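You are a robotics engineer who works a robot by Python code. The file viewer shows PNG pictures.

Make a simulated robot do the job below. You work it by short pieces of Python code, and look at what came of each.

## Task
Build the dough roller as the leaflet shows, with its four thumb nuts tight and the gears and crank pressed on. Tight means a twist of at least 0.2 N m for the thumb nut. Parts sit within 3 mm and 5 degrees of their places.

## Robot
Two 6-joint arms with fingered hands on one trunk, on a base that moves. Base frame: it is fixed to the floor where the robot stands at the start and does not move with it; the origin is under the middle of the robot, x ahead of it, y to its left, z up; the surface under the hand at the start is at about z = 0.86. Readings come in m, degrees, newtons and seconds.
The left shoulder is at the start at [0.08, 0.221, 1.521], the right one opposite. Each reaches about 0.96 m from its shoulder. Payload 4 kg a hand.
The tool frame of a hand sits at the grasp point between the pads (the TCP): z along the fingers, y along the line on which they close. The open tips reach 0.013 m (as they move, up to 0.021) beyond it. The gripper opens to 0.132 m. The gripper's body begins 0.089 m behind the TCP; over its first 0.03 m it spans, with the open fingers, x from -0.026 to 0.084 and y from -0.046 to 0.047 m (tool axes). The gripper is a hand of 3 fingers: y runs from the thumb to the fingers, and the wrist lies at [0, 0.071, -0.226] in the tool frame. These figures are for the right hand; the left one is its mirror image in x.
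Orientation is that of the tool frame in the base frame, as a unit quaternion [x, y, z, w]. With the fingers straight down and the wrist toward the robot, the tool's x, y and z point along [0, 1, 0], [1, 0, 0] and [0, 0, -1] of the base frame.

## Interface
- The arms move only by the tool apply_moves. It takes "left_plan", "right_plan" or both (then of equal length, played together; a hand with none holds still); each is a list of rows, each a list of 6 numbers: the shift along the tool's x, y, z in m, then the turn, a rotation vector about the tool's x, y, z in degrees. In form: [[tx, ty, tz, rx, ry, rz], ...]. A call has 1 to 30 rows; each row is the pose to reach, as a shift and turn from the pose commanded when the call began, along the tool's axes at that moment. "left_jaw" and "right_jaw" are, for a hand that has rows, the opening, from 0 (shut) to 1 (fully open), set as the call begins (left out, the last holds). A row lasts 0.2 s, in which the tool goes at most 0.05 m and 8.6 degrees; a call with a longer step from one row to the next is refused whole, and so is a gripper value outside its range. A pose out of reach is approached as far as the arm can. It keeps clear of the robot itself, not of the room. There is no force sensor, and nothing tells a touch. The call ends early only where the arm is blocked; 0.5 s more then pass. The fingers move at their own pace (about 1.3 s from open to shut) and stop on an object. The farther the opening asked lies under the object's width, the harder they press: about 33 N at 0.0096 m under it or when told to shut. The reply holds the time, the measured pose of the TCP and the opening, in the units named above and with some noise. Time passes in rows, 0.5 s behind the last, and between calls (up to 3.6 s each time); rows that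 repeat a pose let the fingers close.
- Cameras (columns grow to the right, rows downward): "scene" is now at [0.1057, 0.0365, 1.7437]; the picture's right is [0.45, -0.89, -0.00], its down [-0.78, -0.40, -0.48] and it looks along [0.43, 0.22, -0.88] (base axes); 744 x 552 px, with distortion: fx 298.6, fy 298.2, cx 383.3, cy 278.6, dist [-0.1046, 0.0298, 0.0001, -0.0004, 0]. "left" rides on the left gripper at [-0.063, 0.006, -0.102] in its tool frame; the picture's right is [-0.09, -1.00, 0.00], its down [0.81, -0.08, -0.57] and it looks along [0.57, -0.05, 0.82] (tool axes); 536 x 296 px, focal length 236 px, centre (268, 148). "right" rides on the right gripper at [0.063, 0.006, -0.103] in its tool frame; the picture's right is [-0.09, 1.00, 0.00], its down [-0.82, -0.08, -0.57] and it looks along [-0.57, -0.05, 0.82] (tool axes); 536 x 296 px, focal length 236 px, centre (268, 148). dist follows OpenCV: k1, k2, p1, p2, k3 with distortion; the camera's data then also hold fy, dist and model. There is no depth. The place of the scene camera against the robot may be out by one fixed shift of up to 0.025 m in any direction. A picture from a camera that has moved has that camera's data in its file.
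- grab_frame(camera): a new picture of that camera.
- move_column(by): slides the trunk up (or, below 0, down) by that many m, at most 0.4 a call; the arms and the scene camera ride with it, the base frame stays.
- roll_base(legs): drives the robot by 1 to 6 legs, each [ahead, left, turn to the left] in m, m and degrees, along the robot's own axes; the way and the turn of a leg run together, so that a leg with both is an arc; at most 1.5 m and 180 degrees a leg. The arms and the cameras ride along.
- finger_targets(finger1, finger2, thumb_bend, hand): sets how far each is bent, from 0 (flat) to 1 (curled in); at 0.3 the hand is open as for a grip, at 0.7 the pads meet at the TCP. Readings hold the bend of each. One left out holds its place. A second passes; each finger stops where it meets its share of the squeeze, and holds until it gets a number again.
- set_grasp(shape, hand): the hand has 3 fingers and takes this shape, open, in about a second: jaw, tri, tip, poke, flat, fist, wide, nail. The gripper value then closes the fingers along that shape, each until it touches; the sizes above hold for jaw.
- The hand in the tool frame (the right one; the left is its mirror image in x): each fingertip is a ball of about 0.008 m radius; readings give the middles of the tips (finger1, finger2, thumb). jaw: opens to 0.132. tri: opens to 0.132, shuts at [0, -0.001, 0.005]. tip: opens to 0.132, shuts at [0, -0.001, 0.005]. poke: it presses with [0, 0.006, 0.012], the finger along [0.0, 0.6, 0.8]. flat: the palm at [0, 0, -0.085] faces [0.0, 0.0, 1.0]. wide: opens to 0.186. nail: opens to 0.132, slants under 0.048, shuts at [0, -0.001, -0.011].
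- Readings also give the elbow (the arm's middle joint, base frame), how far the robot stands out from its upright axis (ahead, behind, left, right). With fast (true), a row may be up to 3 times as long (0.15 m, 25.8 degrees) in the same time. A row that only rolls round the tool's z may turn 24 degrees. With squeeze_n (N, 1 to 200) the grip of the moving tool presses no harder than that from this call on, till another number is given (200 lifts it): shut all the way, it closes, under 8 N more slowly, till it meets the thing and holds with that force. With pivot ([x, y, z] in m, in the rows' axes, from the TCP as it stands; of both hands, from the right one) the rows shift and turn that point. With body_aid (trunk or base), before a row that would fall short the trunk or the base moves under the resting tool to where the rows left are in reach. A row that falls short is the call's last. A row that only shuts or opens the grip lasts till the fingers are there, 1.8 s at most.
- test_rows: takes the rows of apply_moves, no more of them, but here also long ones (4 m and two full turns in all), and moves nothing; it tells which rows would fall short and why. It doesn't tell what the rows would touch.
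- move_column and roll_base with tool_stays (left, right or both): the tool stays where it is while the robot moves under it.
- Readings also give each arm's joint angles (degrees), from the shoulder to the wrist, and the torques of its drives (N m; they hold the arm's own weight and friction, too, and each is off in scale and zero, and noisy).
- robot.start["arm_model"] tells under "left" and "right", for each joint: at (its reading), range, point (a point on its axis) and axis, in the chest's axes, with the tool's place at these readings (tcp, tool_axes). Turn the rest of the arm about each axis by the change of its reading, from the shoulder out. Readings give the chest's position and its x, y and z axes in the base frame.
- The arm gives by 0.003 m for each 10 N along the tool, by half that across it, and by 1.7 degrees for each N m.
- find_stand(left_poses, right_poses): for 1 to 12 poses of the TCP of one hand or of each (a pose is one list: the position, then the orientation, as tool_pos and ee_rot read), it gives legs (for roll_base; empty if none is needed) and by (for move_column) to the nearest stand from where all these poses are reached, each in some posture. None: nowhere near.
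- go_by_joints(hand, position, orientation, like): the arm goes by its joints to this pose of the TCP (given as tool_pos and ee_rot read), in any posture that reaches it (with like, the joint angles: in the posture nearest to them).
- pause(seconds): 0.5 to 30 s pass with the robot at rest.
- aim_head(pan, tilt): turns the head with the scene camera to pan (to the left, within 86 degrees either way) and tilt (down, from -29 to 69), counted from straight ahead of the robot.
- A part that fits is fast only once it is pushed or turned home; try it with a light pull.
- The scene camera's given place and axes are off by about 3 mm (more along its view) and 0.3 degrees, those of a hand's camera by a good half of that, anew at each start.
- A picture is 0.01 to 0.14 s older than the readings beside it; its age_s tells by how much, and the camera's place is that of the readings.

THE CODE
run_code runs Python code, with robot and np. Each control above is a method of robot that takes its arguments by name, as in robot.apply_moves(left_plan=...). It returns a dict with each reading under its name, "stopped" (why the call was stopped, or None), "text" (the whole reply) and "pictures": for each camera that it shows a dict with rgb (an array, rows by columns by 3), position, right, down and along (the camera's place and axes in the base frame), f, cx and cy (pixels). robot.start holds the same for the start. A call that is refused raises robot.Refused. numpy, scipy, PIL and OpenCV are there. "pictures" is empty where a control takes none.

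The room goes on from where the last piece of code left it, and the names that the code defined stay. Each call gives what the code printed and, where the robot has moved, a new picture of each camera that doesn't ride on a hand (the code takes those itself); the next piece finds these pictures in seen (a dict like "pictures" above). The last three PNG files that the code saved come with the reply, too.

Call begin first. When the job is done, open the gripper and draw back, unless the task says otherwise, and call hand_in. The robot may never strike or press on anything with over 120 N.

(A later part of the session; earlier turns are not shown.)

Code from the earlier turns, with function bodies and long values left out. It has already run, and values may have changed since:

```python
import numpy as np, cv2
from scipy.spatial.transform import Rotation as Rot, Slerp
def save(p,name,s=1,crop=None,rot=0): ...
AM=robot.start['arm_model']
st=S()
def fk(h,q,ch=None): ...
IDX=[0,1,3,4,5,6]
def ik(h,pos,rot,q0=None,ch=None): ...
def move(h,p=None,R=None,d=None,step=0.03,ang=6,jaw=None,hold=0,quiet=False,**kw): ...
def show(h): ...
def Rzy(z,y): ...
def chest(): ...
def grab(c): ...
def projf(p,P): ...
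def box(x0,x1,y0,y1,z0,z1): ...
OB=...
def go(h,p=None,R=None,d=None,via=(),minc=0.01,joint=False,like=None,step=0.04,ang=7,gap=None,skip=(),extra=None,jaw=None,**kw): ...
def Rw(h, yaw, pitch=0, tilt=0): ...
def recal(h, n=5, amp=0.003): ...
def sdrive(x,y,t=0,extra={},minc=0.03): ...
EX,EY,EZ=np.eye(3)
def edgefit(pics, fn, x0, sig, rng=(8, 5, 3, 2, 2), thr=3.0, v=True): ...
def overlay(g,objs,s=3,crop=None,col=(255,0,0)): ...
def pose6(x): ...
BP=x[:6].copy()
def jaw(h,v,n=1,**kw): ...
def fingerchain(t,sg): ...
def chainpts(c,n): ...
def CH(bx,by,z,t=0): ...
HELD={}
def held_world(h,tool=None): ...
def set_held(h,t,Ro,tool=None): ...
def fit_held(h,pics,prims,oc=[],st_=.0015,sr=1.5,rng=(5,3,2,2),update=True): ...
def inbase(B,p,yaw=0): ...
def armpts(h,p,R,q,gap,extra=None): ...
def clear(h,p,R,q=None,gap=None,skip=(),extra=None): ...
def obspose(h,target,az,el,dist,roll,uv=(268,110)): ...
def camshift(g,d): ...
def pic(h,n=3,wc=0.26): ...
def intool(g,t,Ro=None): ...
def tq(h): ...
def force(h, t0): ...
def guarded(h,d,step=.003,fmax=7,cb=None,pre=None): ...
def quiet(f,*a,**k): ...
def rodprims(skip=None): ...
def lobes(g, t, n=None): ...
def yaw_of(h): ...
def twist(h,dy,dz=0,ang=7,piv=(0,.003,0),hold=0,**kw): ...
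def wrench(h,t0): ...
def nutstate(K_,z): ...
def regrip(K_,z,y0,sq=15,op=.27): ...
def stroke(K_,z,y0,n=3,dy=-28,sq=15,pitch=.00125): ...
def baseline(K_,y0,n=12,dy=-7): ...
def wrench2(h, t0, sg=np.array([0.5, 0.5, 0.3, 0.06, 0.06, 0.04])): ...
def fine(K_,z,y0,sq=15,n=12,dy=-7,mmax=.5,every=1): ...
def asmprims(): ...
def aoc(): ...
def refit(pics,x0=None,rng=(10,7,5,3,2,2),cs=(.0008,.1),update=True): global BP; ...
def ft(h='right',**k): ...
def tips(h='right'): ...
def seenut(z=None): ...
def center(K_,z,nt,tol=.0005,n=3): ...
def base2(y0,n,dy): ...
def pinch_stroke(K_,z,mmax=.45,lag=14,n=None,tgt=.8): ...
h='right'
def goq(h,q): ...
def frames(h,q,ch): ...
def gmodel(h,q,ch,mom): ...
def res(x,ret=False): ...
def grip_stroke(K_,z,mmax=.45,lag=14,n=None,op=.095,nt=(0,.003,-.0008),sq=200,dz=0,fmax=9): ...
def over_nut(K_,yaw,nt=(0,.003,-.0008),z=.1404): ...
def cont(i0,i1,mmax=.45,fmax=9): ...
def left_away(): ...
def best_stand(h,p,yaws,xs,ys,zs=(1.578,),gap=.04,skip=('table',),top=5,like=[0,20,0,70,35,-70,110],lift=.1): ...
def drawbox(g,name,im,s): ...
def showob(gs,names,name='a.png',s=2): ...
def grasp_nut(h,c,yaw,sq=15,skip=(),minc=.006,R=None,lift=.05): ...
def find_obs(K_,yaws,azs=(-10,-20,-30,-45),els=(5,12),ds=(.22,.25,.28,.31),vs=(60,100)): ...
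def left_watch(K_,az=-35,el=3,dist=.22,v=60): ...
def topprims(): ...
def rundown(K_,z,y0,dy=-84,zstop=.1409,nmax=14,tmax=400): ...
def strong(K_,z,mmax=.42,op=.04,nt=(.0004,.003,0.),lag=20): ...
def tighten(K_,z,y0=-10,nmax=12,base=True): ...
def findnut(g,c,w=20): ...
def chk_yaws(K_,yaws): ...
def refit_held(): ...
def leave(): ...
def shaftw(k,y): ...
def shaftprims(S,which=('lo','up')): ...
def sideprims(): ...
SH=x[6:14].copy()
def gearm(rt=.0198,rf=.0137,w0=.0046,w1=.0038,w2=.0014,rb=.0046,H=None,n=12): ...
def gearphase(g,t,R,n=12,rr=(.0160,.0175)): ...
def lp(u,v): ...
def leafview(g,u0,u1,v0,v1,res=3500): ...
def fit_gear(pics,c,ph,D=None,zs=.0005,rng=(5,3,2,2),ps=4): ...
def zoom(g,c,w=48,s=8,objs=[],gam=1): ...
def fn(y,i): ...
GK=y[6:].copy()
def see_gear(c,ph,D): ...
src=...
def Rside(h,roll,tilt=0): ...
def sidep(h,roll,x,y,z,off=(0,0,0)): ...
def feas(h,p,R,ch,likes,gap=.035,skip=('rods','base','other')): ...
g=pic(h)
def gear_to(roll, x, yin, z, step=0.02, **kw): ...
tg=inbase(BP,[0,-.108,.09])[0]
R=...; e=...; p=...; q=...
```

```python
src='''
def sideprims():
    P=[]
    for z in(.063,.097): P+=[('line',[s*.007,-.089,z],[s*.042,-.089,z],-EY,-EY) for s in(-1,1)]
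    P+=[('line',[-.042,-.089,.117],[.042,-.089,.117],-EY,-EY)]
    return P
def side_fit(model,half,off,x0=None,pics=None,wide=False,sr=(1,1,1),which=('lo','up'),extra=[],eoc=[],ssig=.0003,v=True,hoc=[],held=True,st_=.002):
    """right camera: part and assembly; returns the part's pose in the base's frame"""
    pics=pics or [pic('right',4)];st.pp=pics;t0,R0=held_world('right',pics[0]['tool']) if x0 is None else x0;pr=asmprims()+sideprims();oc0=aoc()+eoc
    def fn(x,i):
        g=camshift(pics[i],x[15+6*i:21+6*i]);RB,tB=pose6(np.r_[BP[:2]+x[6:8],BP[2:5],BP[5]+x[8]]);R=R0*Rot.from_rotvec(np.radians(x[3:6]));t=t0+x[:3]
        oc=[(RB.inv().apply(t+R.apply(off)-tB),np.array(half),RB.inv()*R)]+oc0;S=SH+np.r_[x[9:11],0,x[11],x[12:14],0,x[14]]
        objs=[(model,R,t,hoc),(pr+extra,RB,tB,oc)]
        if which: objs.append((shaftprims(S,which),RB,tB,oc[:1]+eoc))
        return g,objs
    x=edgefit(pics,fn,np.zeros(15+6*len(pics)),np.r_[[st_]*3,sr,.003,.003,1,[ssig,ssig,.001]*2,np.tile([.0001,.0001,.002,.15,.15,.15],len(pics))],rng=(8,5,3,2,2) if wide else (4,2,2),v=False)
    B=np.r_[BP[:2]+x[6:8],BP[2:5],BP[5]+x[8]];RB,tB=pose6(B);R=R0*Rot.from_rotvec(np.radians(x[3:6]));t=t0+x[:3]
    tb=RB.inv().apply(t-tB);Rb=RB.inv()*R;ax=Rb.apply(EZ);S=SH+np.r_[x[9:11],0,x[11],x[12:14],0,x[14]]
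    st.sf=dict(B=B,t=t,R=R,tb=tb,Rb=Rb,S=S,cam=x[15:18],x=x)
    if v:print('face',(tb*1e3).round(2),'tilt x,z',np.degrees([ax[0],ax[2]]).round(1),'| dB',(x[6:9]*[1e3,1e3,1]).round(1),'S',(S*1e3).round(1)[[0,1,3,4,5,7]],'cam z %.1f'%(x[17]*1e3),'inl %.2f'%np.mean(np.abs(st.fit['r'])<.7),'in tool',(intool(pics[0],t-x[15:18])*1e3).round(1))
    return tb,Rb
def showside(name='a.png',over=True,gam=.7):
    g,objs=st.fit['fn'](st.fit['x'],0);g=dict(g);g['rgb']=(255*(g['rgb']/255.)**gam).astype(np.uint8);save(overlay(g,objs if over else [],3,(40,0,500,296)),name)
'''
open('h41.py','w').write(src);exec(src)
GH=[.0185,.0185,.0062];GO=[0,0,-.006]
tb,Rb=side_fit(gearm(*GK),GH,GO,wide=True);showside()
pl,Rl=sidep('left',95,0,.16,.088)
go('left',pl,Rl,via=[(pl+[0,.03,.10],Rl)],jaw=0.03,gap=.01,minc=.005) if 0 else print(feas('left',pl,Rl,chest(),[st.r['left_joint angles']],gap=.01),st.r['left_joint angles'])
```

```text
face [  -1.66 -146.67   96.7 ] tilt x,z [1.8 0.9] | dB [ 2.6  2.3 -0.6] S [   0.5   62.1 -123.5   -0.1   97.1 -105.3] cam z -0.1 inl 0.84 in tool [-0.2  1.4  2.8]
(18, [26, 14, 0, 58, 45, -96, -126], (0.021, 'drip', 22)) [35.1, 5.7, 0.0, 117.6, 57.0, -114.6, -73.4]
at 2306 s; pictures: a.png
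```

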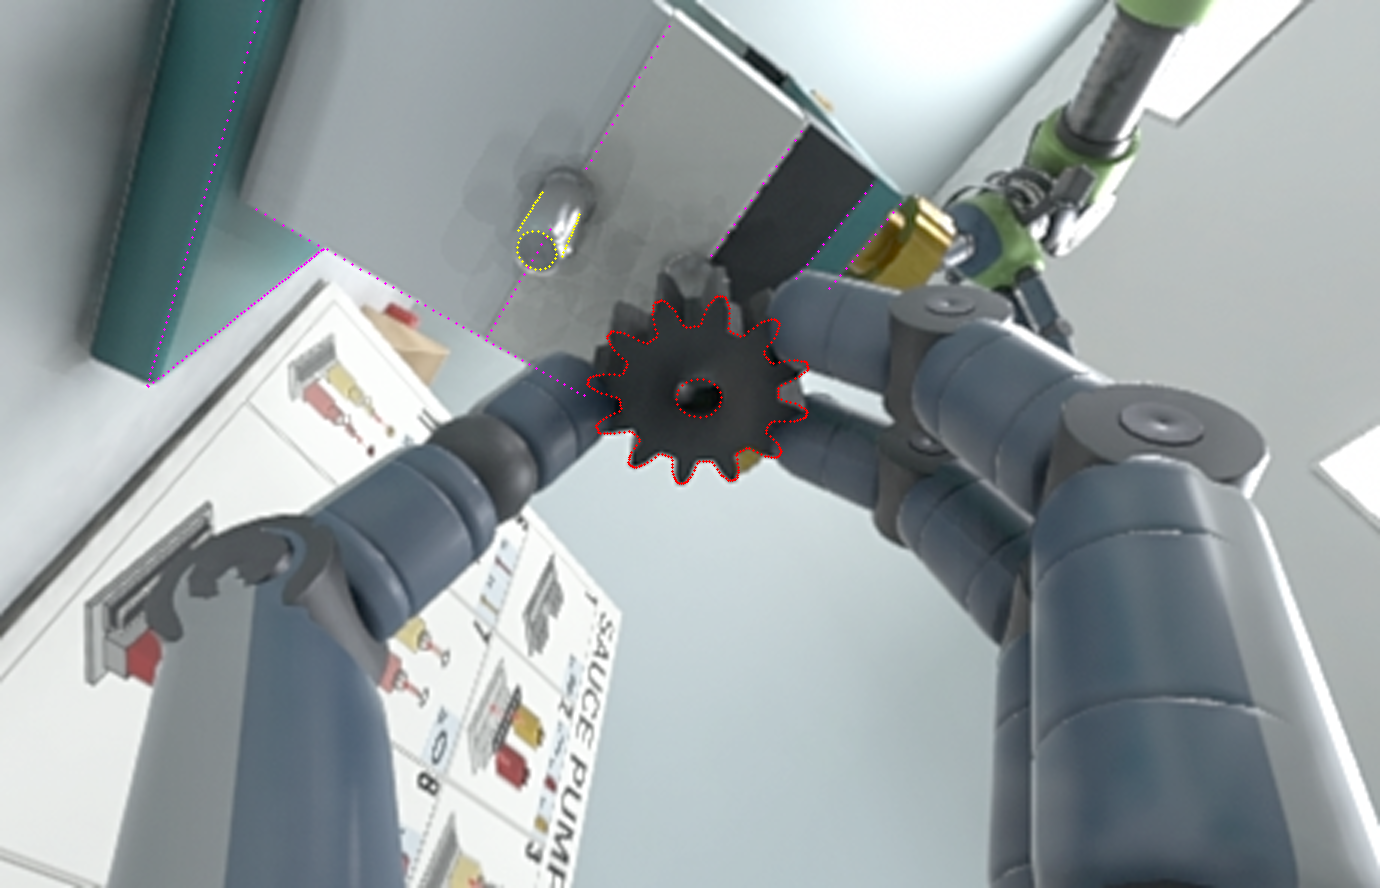

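```python
move(h,d=pose6(BP)[0].apply([0,-.02,0]),hold=1,quiet=True);a=pic(h,4)
go('left',pl,Rl,via=[(pl+[0,.03,.10],Rl)],gap=.05,jaw=.4,minc=.005);recal('left',3);b=pic('left',4)
tb,Rb=side_fit(gearm(*GK),GH,GO,pics=[a],wide=True);showside()
x=refit([b],update=False);save(overlay(*st.fit['fn'](x,0),2),'b.png')
```

```text
check left 8 clear (0.017, 'drip', 22, 7) ikerr 0.0 maxstep 9 lim 1 q [  26.   14.    0.   58.   45.  -96. -126.]
left pos [ 0.4302 -0.0792  0.9646] err mm [-0.6  2.3  1.6] deg [-0.1 -0.  -0. ] gap 0.0525 q [26.9, 13.5, 0.0, 59.3, 44.5, -97.0, -125.9]
recal left 6 [-0.38  2.13  0.36] [-0.19  0.09  0.05]
face [  -0.42 -166.61   96.12] tilt x,z [2.  0.9] | dB [ 2.1  1.6 -0.9] S [   0.6   62.5 -124.3   -0.1   97.1 -105.2] cam z 0.2 inl 0.87 in tool [-0.3  1.4  3. ]
fit n 96 median px 0.15 inl 0.97
base [ 0.426  -0.2432  0.8749  0.04    0.1    -2.3705] moved [ 1.1 -1.9 -0.3] [[-0.0, 0.1, 0.4]]
at 2311 s; pictures: scene, a.png, b.png
```

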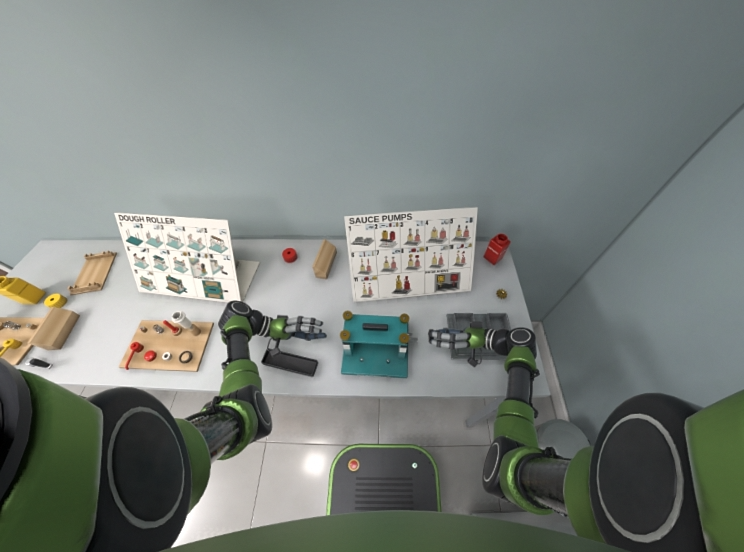

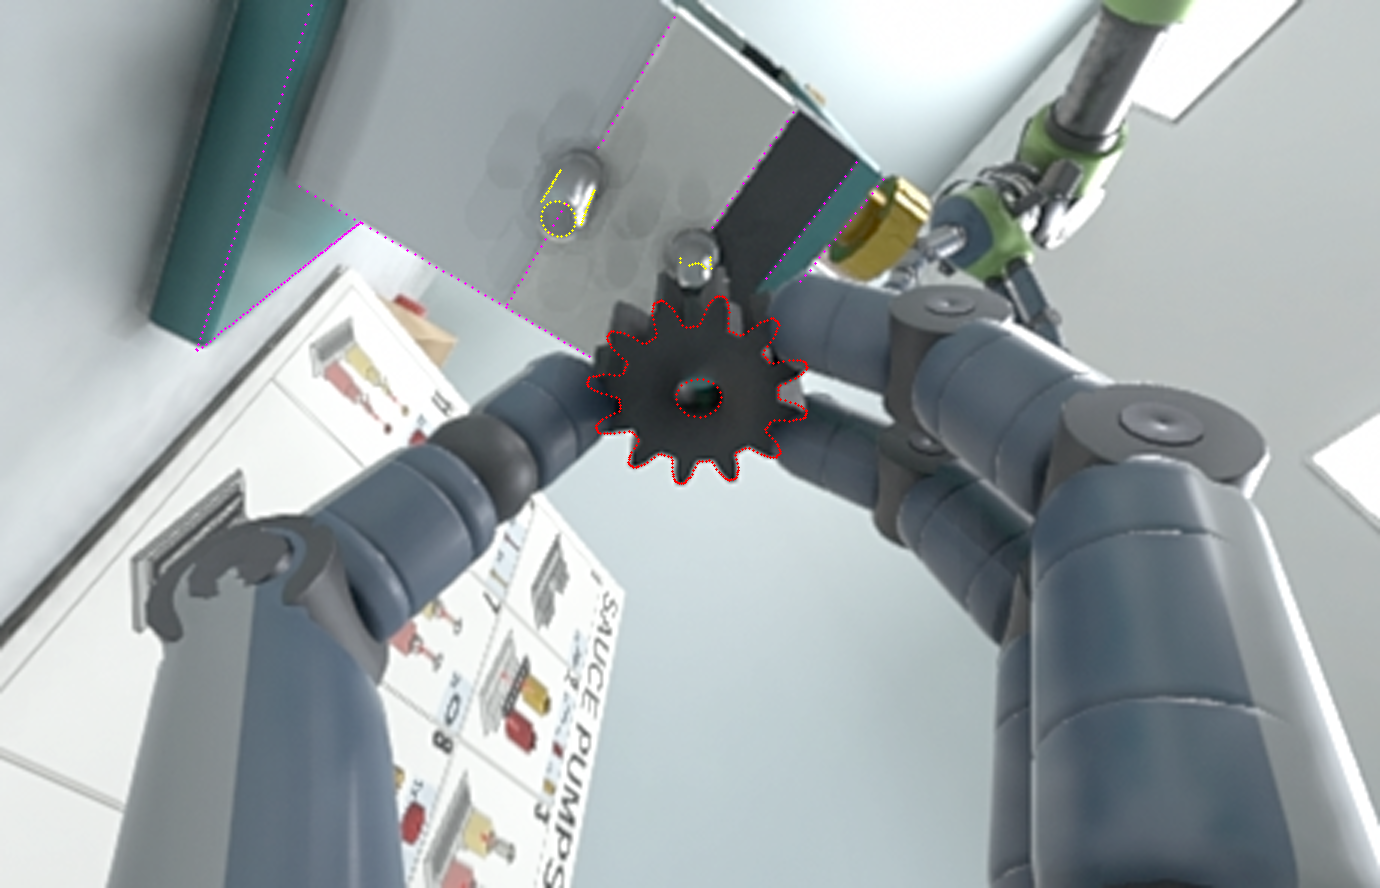

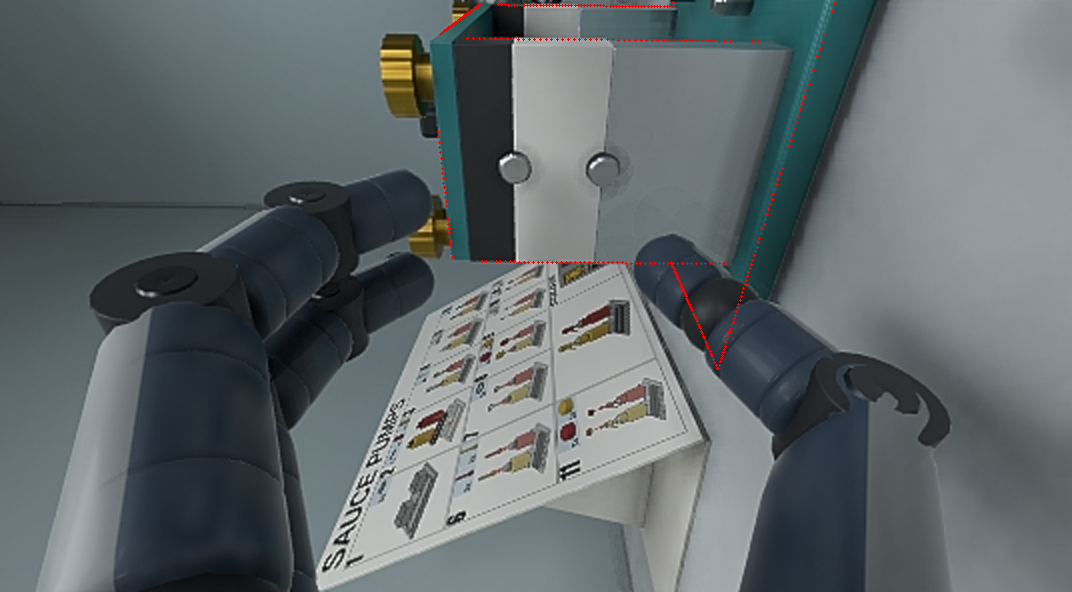

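```python
BP=np.r_[.4265,-.242,.8749,.04,.1,-2.6]
src='''
def side_move(target,offp,rot=1.,step=.01):
    """bring the part's point offp (part frame) to target (base frame), by the last side_fit"""
    f=st.sf;RB=pose6(f['B'])[0];p0,R0=st.cmd['right'];ax=f['Rb'].apply(EZ)
    w=np.cross(ax,[0,-1,0])*rot;Q=Rot.from_rotvec(RB.apply(w));pt=f['tb']+f['Rb'].apply(offp)
    c=p0+R0.apply(intool(st.pp[0],f['t']+f['R'].apply(offp)-f['cam']))
    d=RB.apply(np.array(target)-pt);move('right',c+d+Q.apply(p0-c),Q*R0,step=step,hold=1,quiet=True);return np.array(target)-pt
def YB(): return pose6(BP)[0].apply(EY)
'''
open('h42.py','w').write(src);exec(src)
# left: shut fingers, touch the wall
jaw('left',.04,squeeze_n=20)
pl,Rl=sidep('left',95,.001,.089+.0145+.008-.001,.087);move('left',pl,Rl,step=.015,hold=1)
r=guarded('left',-YB()*.014,.001,2.5)
set_held(h,st.sf['t']-st.sf['cam'],st.sf['R'],a['tool'])
tb,Rb=side_fit(gearm(*GK),GH,GO,wide=True)
side_move([SH[4],-.1095,SH[5]],[0,0,-.012],rot=.8,step=.015)
for i in range(3):
    tb,Rb=side_fit(gearm(*GK),GH,GO,wide=i==0,which=('lo',));e=tb+Rb.apply([0,0,-.012])-[SH[4],-.1095,SH[5]];print('inner face err',(e*1e3).round(2))
    if np.hypot(e[0],e[2])<.0003:break
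    side_move([SH[4],-.1095,SH[5]],[0,0,-.012],rot=0)
showside()
```

```text
left pos [ 0.4319 -0.1324  0.9613] err mm [-0.8 -0.6 -0.7] deg [-0.1  0.1 -0. ] gap 0.0054 q [20.2, 10.5, 0.0, 62.9, 46.6, -93.4, -121.4]
    1.0 mm  F [-0. -0. -0.] lag 1.6 gap 0.0054 
    2.0 mm  F [-0.1  0.9  0.8] lag 0.9 gap 0.0054 
    3.0 mm  F [-0.2 -0.  -0.3] lag -1.7 gap 0.0054 
    4.0 mm  F [-0.3  0.2  0.2] lag -0.9 gap 0.0054 
    5.0 mm  F [-0.1  1.3 -0.1] lag -0.0 gap 0.0054 
    6.0 mm  F [-0.5  1.   0.6] lag -0.8 gap 0.0054 
    7.0 mm  F [-2.   2.   0.5] lag 0.3 gap 0.0053 
    8.0 mm  F [-1.8  3.5 -0.7] lag 1.1 gap 0.0048 
face [  -1.38 -166.92   96.37] tilt x,z [1.6 0.7] | dB [ 1.1  3.2 -0.2] S [   0.6   62.2 -123.9   -0.1   97.1 -105.1] cam z -0.2 inl 0.86 in tool [-0.6  1.9  3.2]
face [  -0.51 -122.81   97.86] tilt x,z [-1.  -0.1] | dB [0.6 3.  0.5] S [   0.5   62.1 -122.9   -0.1   97.1 -105.3] cam z -0.4 inl 0.76 in tool [-0.3  1.8  2.5]
inner face err [-0.23 -1.31  0.78]
face [  -0.62 -121.19   97.21] tilt x,z [-0.8  0.1] | dB [0.7 3.3 0.4] S [   0.5   62.1 -123.1   -0.1   97.1 -105.3] cam z 0.0 inl 0.76 in tool [-0.3  1.9  2.4]
inner face err [-0.39  0.31  0.09]
face [   0.31 -120.89   96.31] tilt x,z [-0.9 -0.1] | dB [-0.1  2.9  0.7] S [   0.5   61.8 -122.7   -0.1   97.1 -105.3] cam z 0.4 inl 0.82 in tool [-0.2  1.8  2.5]
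inner face err [ 0.56  0.61 -0.78]
at 2323 s; pictures: scene, a.png
```

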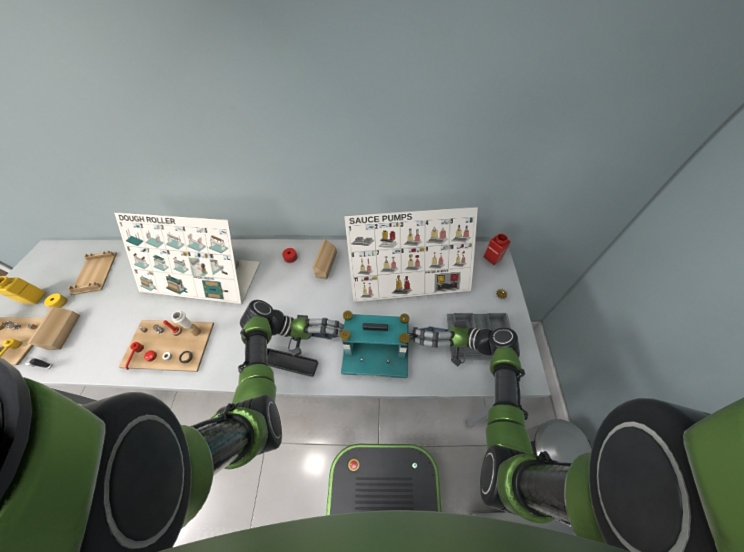

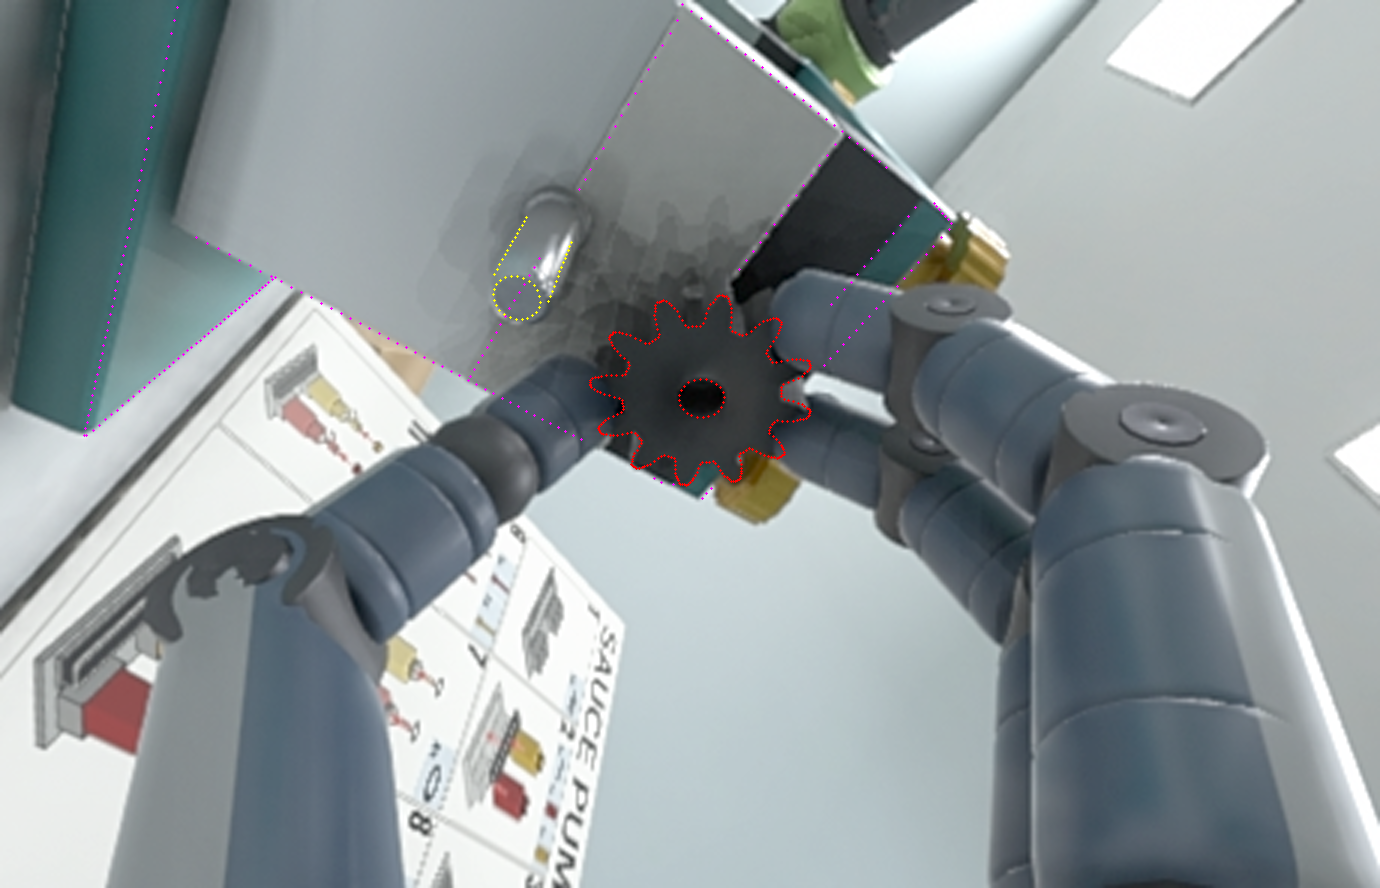

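```python
def cbg(model=None):
    tb,Rb=side_fit(model or gearm(*GK),GH,GO,which=('lo',),v=False);f=st.sf;set_held(h,f['t']-f['cam'],f['R'],st.pp[0]['tool'])
    ax=Rb.apply(EZ);return 'face %s tilt %s tool %s dB %s'%((tb*1e3).round(1),np.degrees([ax[0],ax[2]]).round(1),(HELD[h][0]*1e3).round(1),(f['x'][6:9]*[1e3,1e3,1]).round(1))
print(cbg())
r=guarded(h,YB()*.016,.001,7,cb=cbg);showside()
```

```text
face [   0.3 -121.6   96.7] tilt [-1.1 -0.1] tool [-0.2  1.8  2.4] dB [-0.1  2.3  0.7]
    1.0 mm  F [-0. -0. -0.] lag 2.7 gap 0.0297 face [  -0.7 -121.    97.3] tilt [-1.4  0. ] tool [-0.3  2.   2.4] dB [0.5 2.5 0.5]
    2.0 mm  F [-0.7 -1.1  0.2] lag 3.4 gap 0.0298 face [  -1.1 -120.8   97.8] tilt [-1.7  0. ] tool [-0.3  2.   2.4] dB [0.6 2.8 0.5]
    3.0 mm  F [-0.6 -0.5 -0.6] lag 1.0 gap 0.0301 face [  -0.1 -119.2   97.7] tilt [-1.2  0.2] tool [-0.8  1.6  2.9] dB [1.  3.6 0.5]
    4.0 mm  F [-1.  -2.6 -0.5] lag 2.7 gap 0.0301 face [  -0.3 -118.5   97.9] tilt [-1.   0.4] tool [-0.6  1.5  2.6] dB [0.7 2.9 0.6]
    5.0 mm  F [-1.2 -2.6  0.2] lag 1.2 gap 0.0301 face [  -0.6 -117.8   96.6] tilt [-0.5  0.3] tool [-0.6  1.8  2.4] dB [1.2 3.3 0.2]
    6.0 mm  F [-2.  -2.4 -0.6] lag 1.9 gap 0.0304 face [  -0.4 -116.9   96.8] tilt [-0.1  0.7] tool [-0.7  2.   2.4] dB [1.1 2.9 0.3]
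    7.0 mm  F [-2.8 -3.6 -0.7] lag 2.7 gap 0.0304 face [  -0.3 -116.6   96.9] tilt [0.1 1.1] tool [-0.8  2.   2.5] dB [1.1 3.1 0.3]
    8.0 mm  F [-2.9 -0.9  0.1] lag 0.9 gap 0.0262 face [   0.8 -114.    97.4] tilt [1.1 1.4] tool [-1.4  1.6  2.6] dB [1.1 3.  0.2]
    9.0 mm  F [-3.5 -2.3 -0.3] lag 1.0 gap 0.0287 face [   1.2 -112.4   98.3] tilt [2.1 2.1] tool [-2.3  1.8  3.3] dB [1.6 3.2 0.2]
   10.0 mm  F [-0.9 -1.7 -1.2] lag 1.8 gap 0.0287 face [  -0.  -113.1   98. ] tilt [2.2 2.8] tool [-1.1  2.1  2.3] dB [1.6 3.3 0.3]
   11.0 mm  F [-4.  -5.7  1. ] lag 2.6 gap 0.0293 face [   0.6 -112.    98.2] tilt [3.1 3.3] tool [-1.8  2.2  3.2] dB [1.6 3.5 0.2]
   12.0 mm  F [-2.4 -5.8 -0.3] lag 3.3 gap 0.0293 face [   2.9 -108.6   99.9] tilt [3.8 3.6] tool [-2.8  2.5  3.6] dB [0.  0.8 0.2]
   13.0 mm  F [-2.4 -5.8  0.8] lag 3.1 gap 0.0278 face [   0.1 -112.1   98.3] tilt [3.6 3.7] tool [-2.   2.1  1.9] dB [1.1 3.7 0.4]
   14.0 mm  F [-4.1 -8.3  0. ] lag 3.9 gap 0.0279 face [   0.1 -112.6   98.2] tilt [3.9 4. ] tool [-1.7  2.2  1.2] dB [1.1 3.8 0.3]
at 2332 s; pictures: scene, a.png
```

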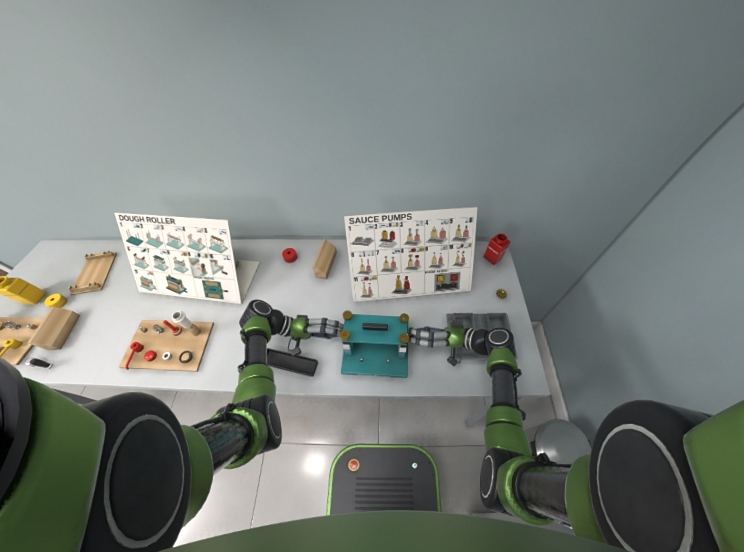

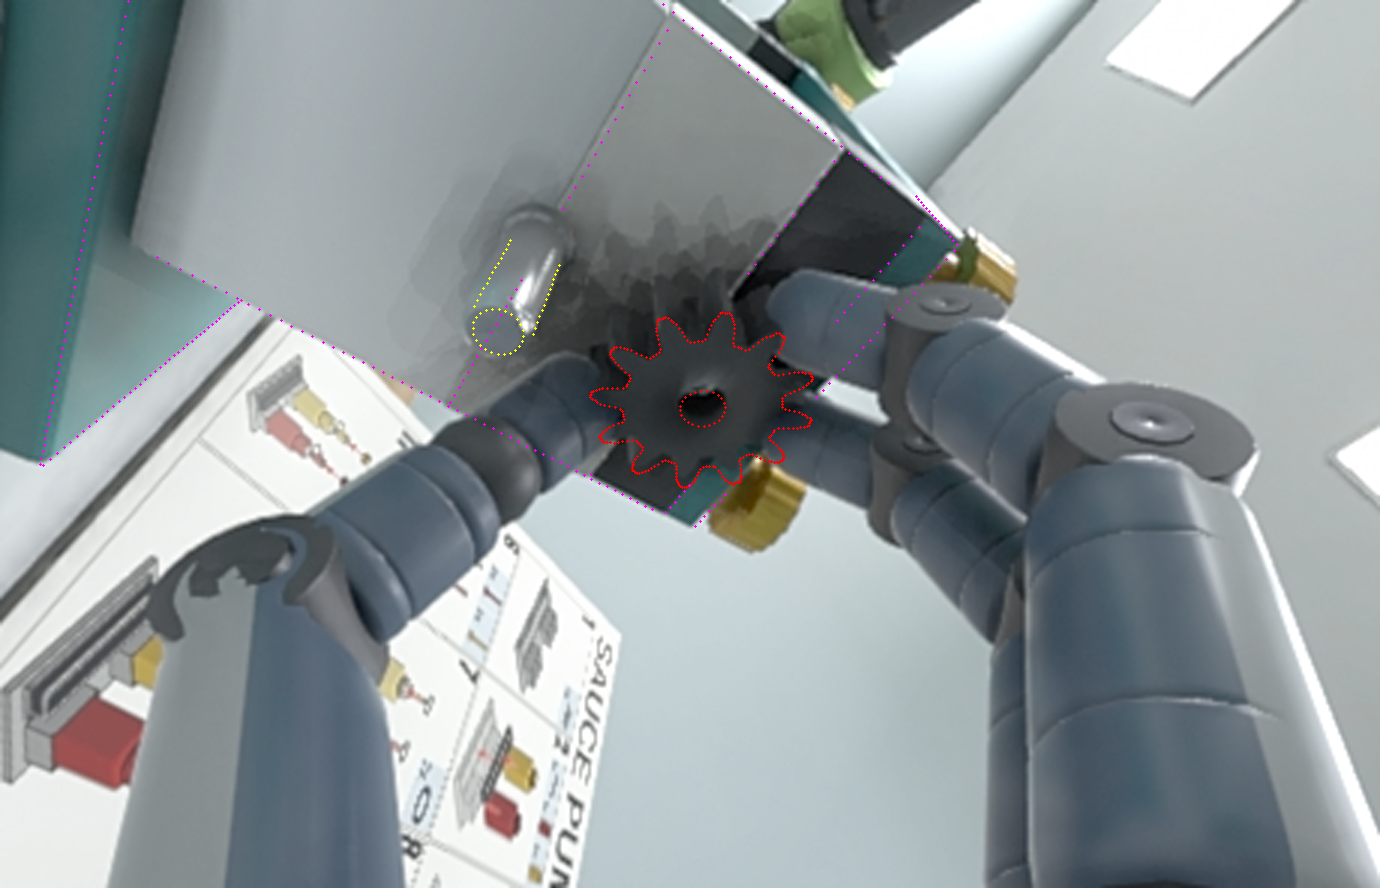

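```python
a=pic(h,6);b=pic('left',5)
save(zoom(a,st.sf['t'],60,8,gam=.45),'a.png');save(b,'b.png',2);print(tips(),st.r['right_bend'])
s=grab('scene');u,v=projf(s,inbase(BP,[0,-.1,.097])[0])[0].astype(int);save(s,'c.png',10,(u-40,v-30,u+40,v+30))
```

```text
[[12.0, 21.3, 4.9], [-12.5, 21.4, 4.3], [-0.1, -20.8, 3.7]] [0.62, 0.63, 0.62]
at 2332 s; pictures: a.png, b.png, c.png
```

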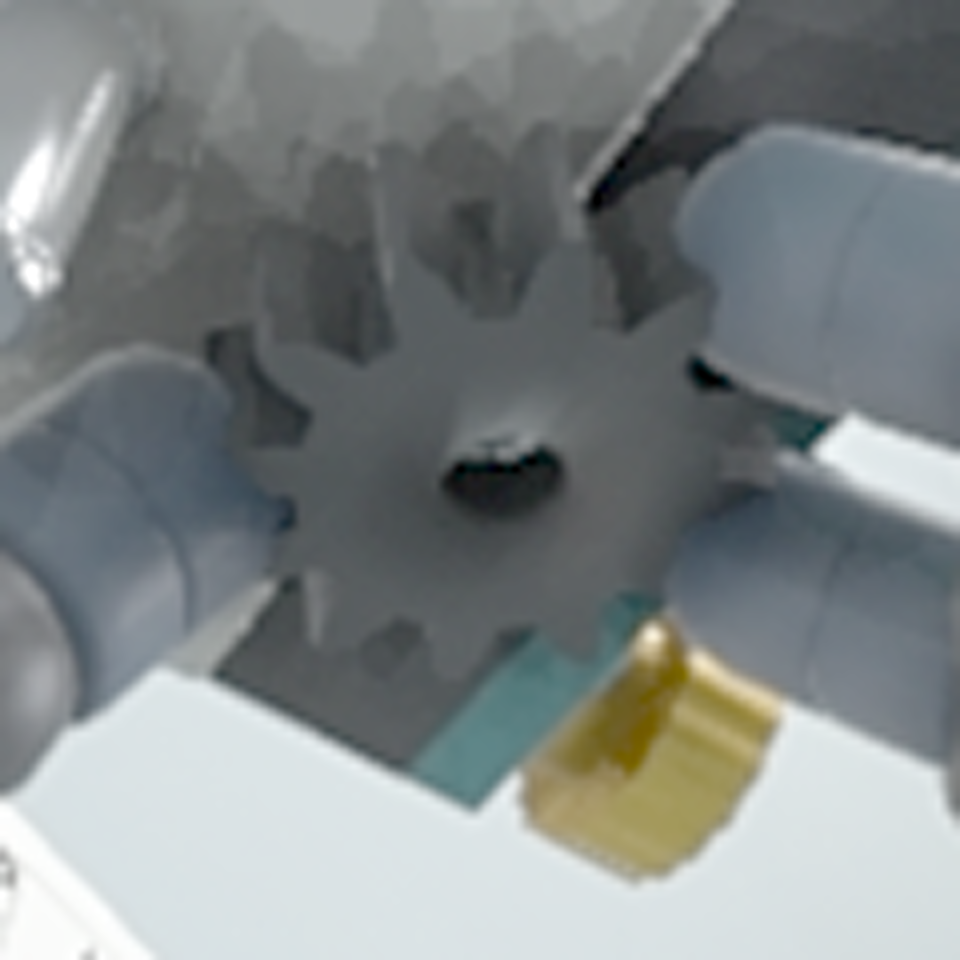

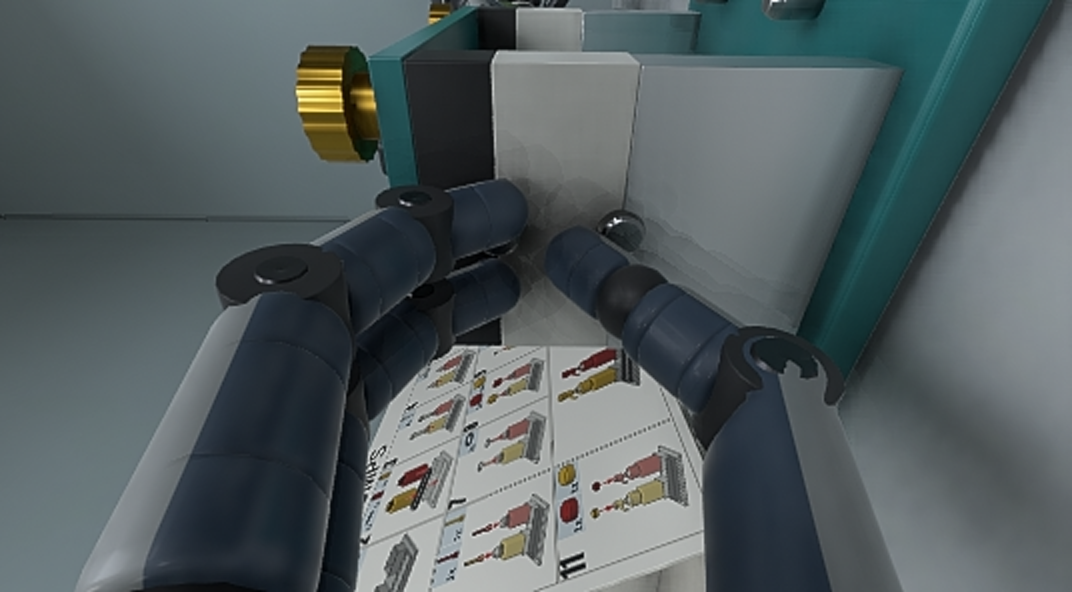

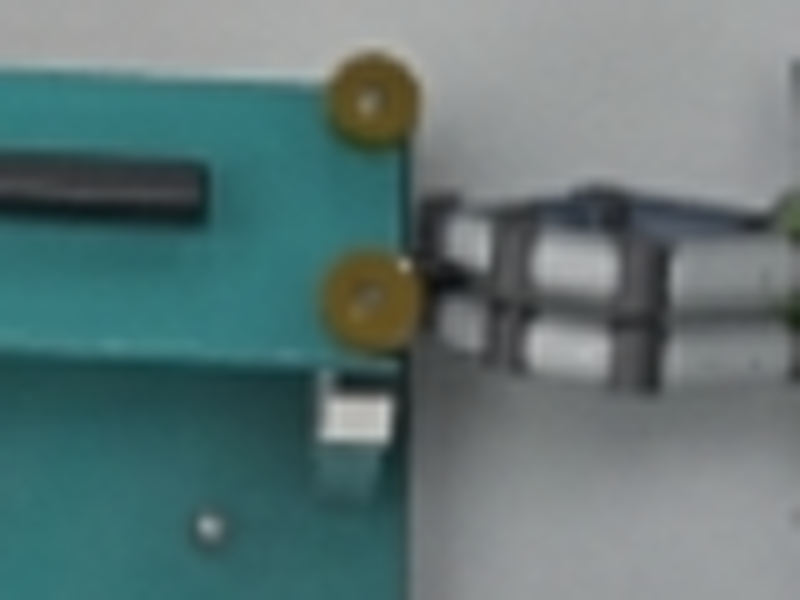

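```python
RB=pose6(BP)[0];t1=tq(h);F0=np.array([-4.1,-8.3,0])
for d in([-.001,-.001,-.0007],[-.001,0,-.0005]):
    move(h,d=RB.apply(d),hold=1,quiet=True);print((F0+force(h,t1)).round(1),cbg(),st.r['right_finger_gap'])
a=st.pp[0];save(zoom(a,st.sf['t'],60,8,st.fit['fn'](st.fit['x'],0)[1][:1],gam=.45),'a.png')
```

```text
[-1.7 -5.9  0.4] face [  -0.3 -113.    97.9] tilt [4.3 4. ] tool [-1.5  2.5  0.7] dB [0.8 3.6 0.3] 0.0291
[-1.  -4.6  1.1] face [  -1.2 -111.3   97. ] tilt [4.2 5.3] tool [-1.   2.1  1. ] dB [0.7 3.3 0.3] 0.028
at 2334 s; pictures: scene, a.png
```

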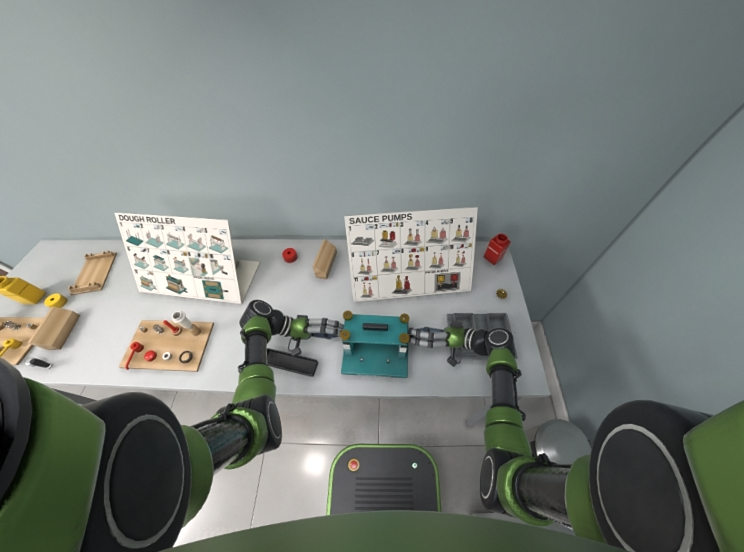

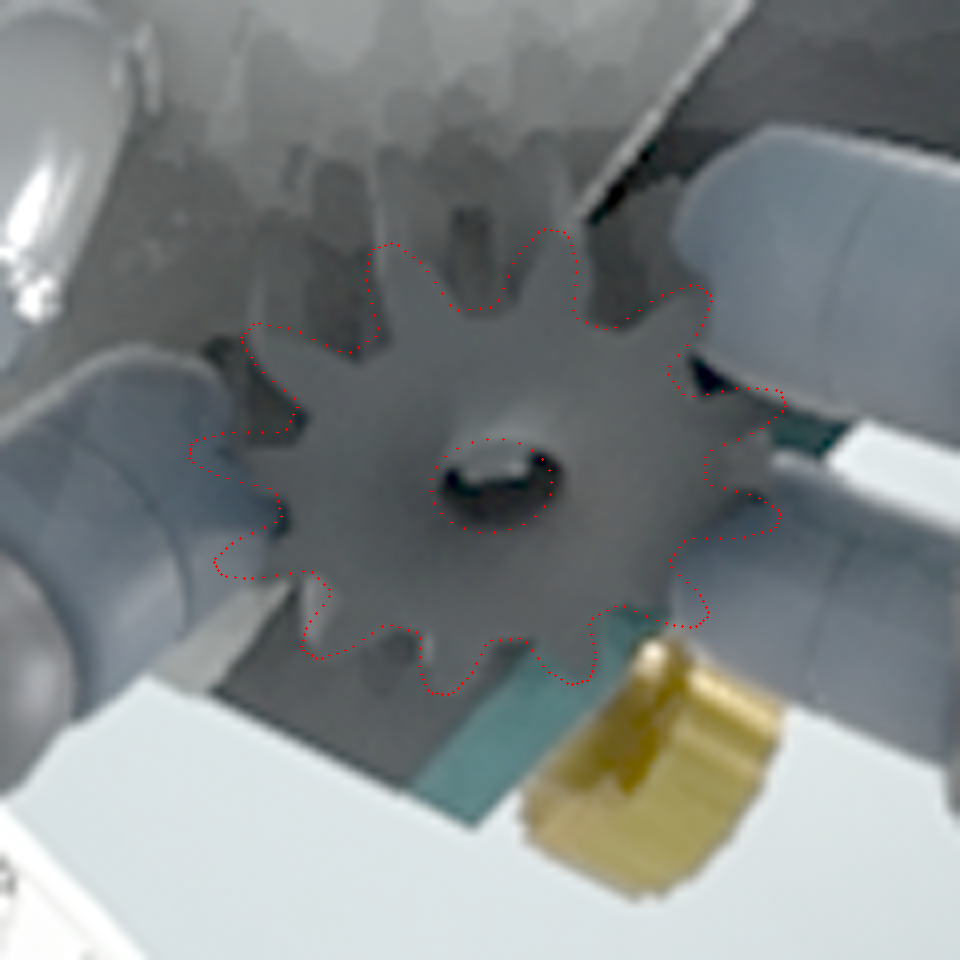

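```python
def lift(g,gam=.5,k=1.):
    g=dict(g);g['rgb']=np.clip(255*k*(g['rgb']/255.)**gam,0,255).astype(np.uint8);return g
def gfit(D,n=2,sr=(3,3,1.5),which=('lo',),g=None,**kw):
    g=g or lift(pic(h,6),.5,1.15)
    for i in range(n):
        tb,Rb=side_fit(gearm(*D),GH,GO,pics=[g],sr=sr,which=which,v=i==n-1,**kw);f=st.sf;set_held(h,f['t']-f['cam'],f['R'],g['tool'])
    return tb,Rb
def gshow(name='a.png'): save(zoom(st.pp[0],st.sf['t']-st.sf['cam'],60,8,[(gearm(*GK),st.sf['R'],st.sf['t']-st.sf['cam'],[])]),name)
def gshow(name='a.png',over=True):
    g,objs=st.fit['fn'](st.fit['x'],0);save(zoom(g,objs[0][2],64,7,objs if over else []),name)
t,Rh=HELD[h];HELD[h]=(t,Rot.from_rotvec([0,np.radians(3),0])*Rh)
tb,Rb=gfit(GK,3);gshow();print(HELD[h][1].apply(EZ))
```

```text
face [  -1.71 -112.25   96.69] tilt x,z [3.5 8.9] | dB [1.2 3.7 0.1] S [   0.5   62.5 -123.2   -0.1   97.1 -105.3] cam z -0.7 inl 0.77 in tool [-0.6  2.2  0.5]
[-0.162   0.0794 -0.9836]
at 2334 s; pictures: a.png
```

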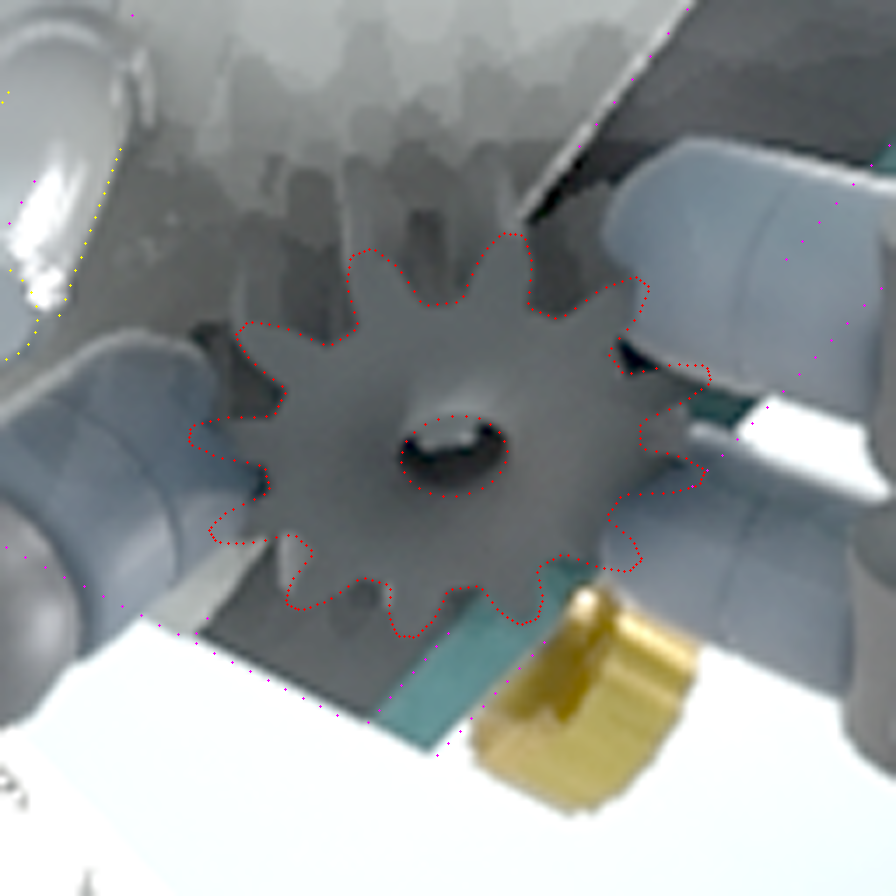

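```python
def square(frac,offp=(0,0,-.006)):
    f=st.sf;pt=f['tb']+f['Rb'].apply(offp);side_move(pt,offp,rot=frac,step=.003)
for fr in(.33,.5,.8):
    square(fr);tb,Rb=gfit(GK,2);print('   ',tq(h),tips(),st.r['right_finger_gap'],HELD[h][1].apply(EZ).round(3))
gshow();show(h)
```

```text
face [  -2.19 -112.49   96.21] tilt x,z [3.7 8.2] | dB [1.1 3.  0.2] S [   0.6   62.5 -123.1   -0.1   97.1 -105.3] cam z -1.0 inl 0.78 in tool [-0.6  2.3  0.8]
    [-0.6   8.45 -2.31  6.03  0.38 -0.35 -0.2 ] [[11.9, 21.1, 4.9], [-11.9, 20.9, 5.2], [-0.3, -21.0, 3.3]] 0.027 [-0.206  0.094 -0.974]
face [   0.04 -108.1    96.84] tilt x,z [2.8 4.8] | dB [-0.4  0.6  0. ] S [   0.5   63.  -124.    -0.1   97.1 -105.3] cam z -0.1 inl 0.82 in tool [-0.9  2.6  1. ]
    [-0.66  7.47 -2.32  6.37  0.35 -0.13 -0.11] [[11.7, 21.6, 5.6], [-11.9, 20.9, 5.2], [-0.3, -21.0, 3.3]] 0.0274 [-0.224  0.088 -0.971]
face [  -0.4  -108.57   95.62] tilt x,z [2.  0.7] | dB [-0.   0.8 -0.9] S [   0.7   62.9 -124.7   -0.1   97.1 -105.3] cam z -0.6 inl 0.67 in tool [-0.7  2.7  1. ]
    [-0.24  7.15 -2.29  5.8   0.44 -0.08 -0.17] [[11.7, 21.6, 5.6], [-11.9, 20.9, 5.2], [-0.3, -21.0, 3.3]] 0.0274 [-0.226  0.081 -0.971]
right pos [ 0.4217 -0.351   0.9684] err mm [ 1.  -1.5 -0. ] deg [ 0.1 -0.1 -0.1] gap 0.0274 q [14.9, -4.1, 0.0, 70.2, 78.7, -64.6, -149.3]
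at 2337 s; pictures: scene, a.png
```

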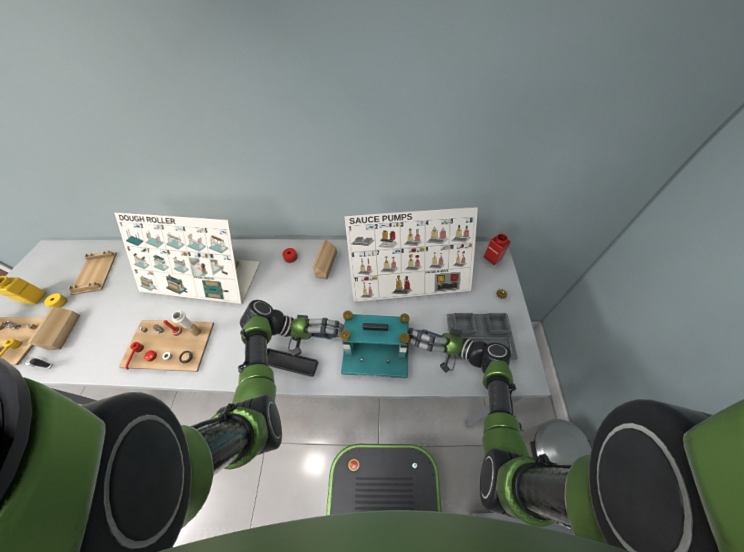

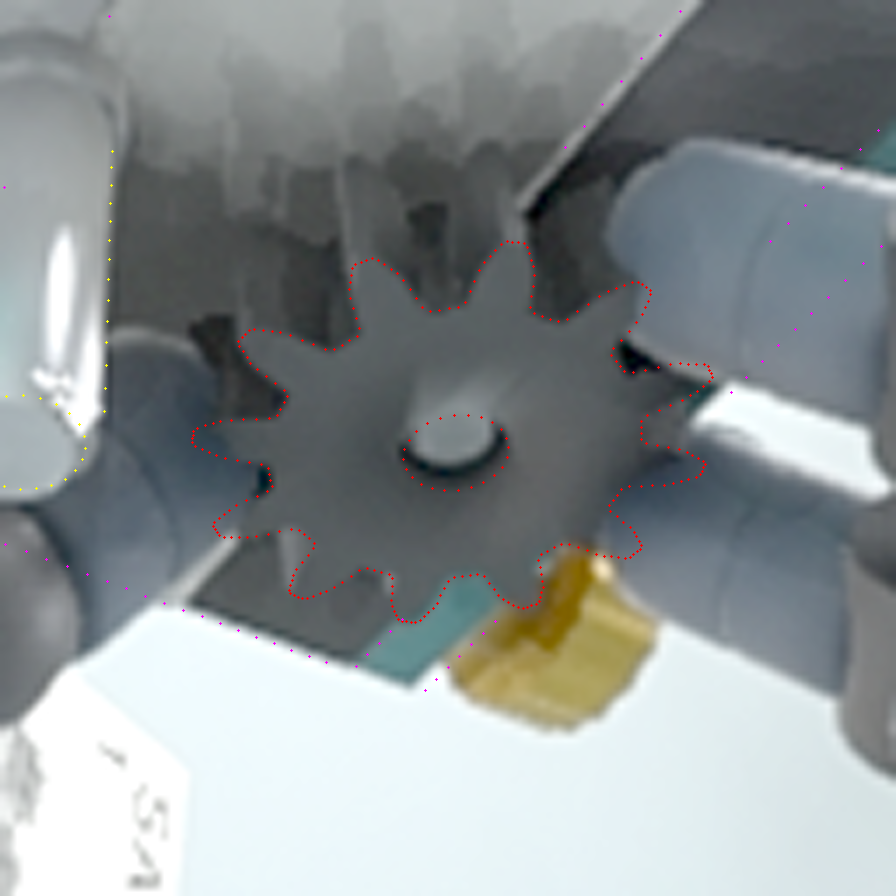

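```python
def shaft_clear(p=None,R=None,gap=None):
    p0,R0=st.cmd[h];p=p0 if p is None else p;R=R0 if R is None else R;g=(st.r['right_finger_gap'] if gap is None else gap)/2+.008
    C=np.vstack([chainpts(fingerchain([x,sg*g,.005],sg),6) for x,sg in((.012,1),(-.012,1),(0,-1))]);RB,tB=pose6(BP);X=RB.inv().apply(p+R.apply(C[:,:3])-tB)
    dy=np.maximum(-.124-X[:,1],0);d=np.hypot(np.maximum(np.hypot(X[:,0],X[:,2]-.0628)-.0045,0),dy)-C[:,3];return round(d.min()*1e3,1)
print(shaft_clear(),shaft_clear(gap=.04))
def cb2():
    quiet(gfit,GK,1);f=st.sf;ax=f['Rb'].apply(EZ);return 'face %s tilt %s tool %s dB %s'%((f['tb']*1e3).round(1),np.degrees([ax[0],ax[2]]).round(1),(HELD[h][0]*1e3).round(1),(f['x'][6:9]*[1e3,1e3,1]).round(1))
r=guarded(h,YB()*.005,.001,6,cb=cb2);gshow(over=False)
```

```text
2.7 4.8
    1.0 mm  F [-0. -0. -0.] lag 2.1 gap 0.027 face [  -0.8 -108.3   96. ] tilt [1.2 0.9] tool [-0.7  2.9  1. ] dB [ 0.1  1.  -0.9]
    2.0 mm  F [ 0.6  1.9 -0. ] lag 0.5 gap 0.0247 face [   0.1 -106.7   95.9] tilt [1.8 1.7] tool [-0.9  3.1  0.9] dB [ 0.3  1.  -1. ]
    3.0 mm  F [-1.3 -2.2  0.9] lag 0.9 gap 0.0226 face [  -0.5 -106.4   96.1] tilt [3.3 3.3] tool [-0.8  3.4  0.7] dB [ 0.1  1.1 -0.8]
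    4.0 mm  F [-0.6 -4.9  0.6] lag 2.9 gap 0.0223 face [  -0.4 -104.7   96. ] tilt [1.3 0.2] tool [-0.4  2.9  1.9] dB [ 0.4  0.6 -0.8]
    5.0 mm  F [ 0.4 -9.3 -0.7] lag 6.2 gap 0.0253 face [  -0.1 -105.5   95.8] tilt [1.7 0.3] tool [-0.1  3.1  4.8] dB [ 0.8  2.7 -1. ]
at 2342 s; pictures: scene, a.png
```

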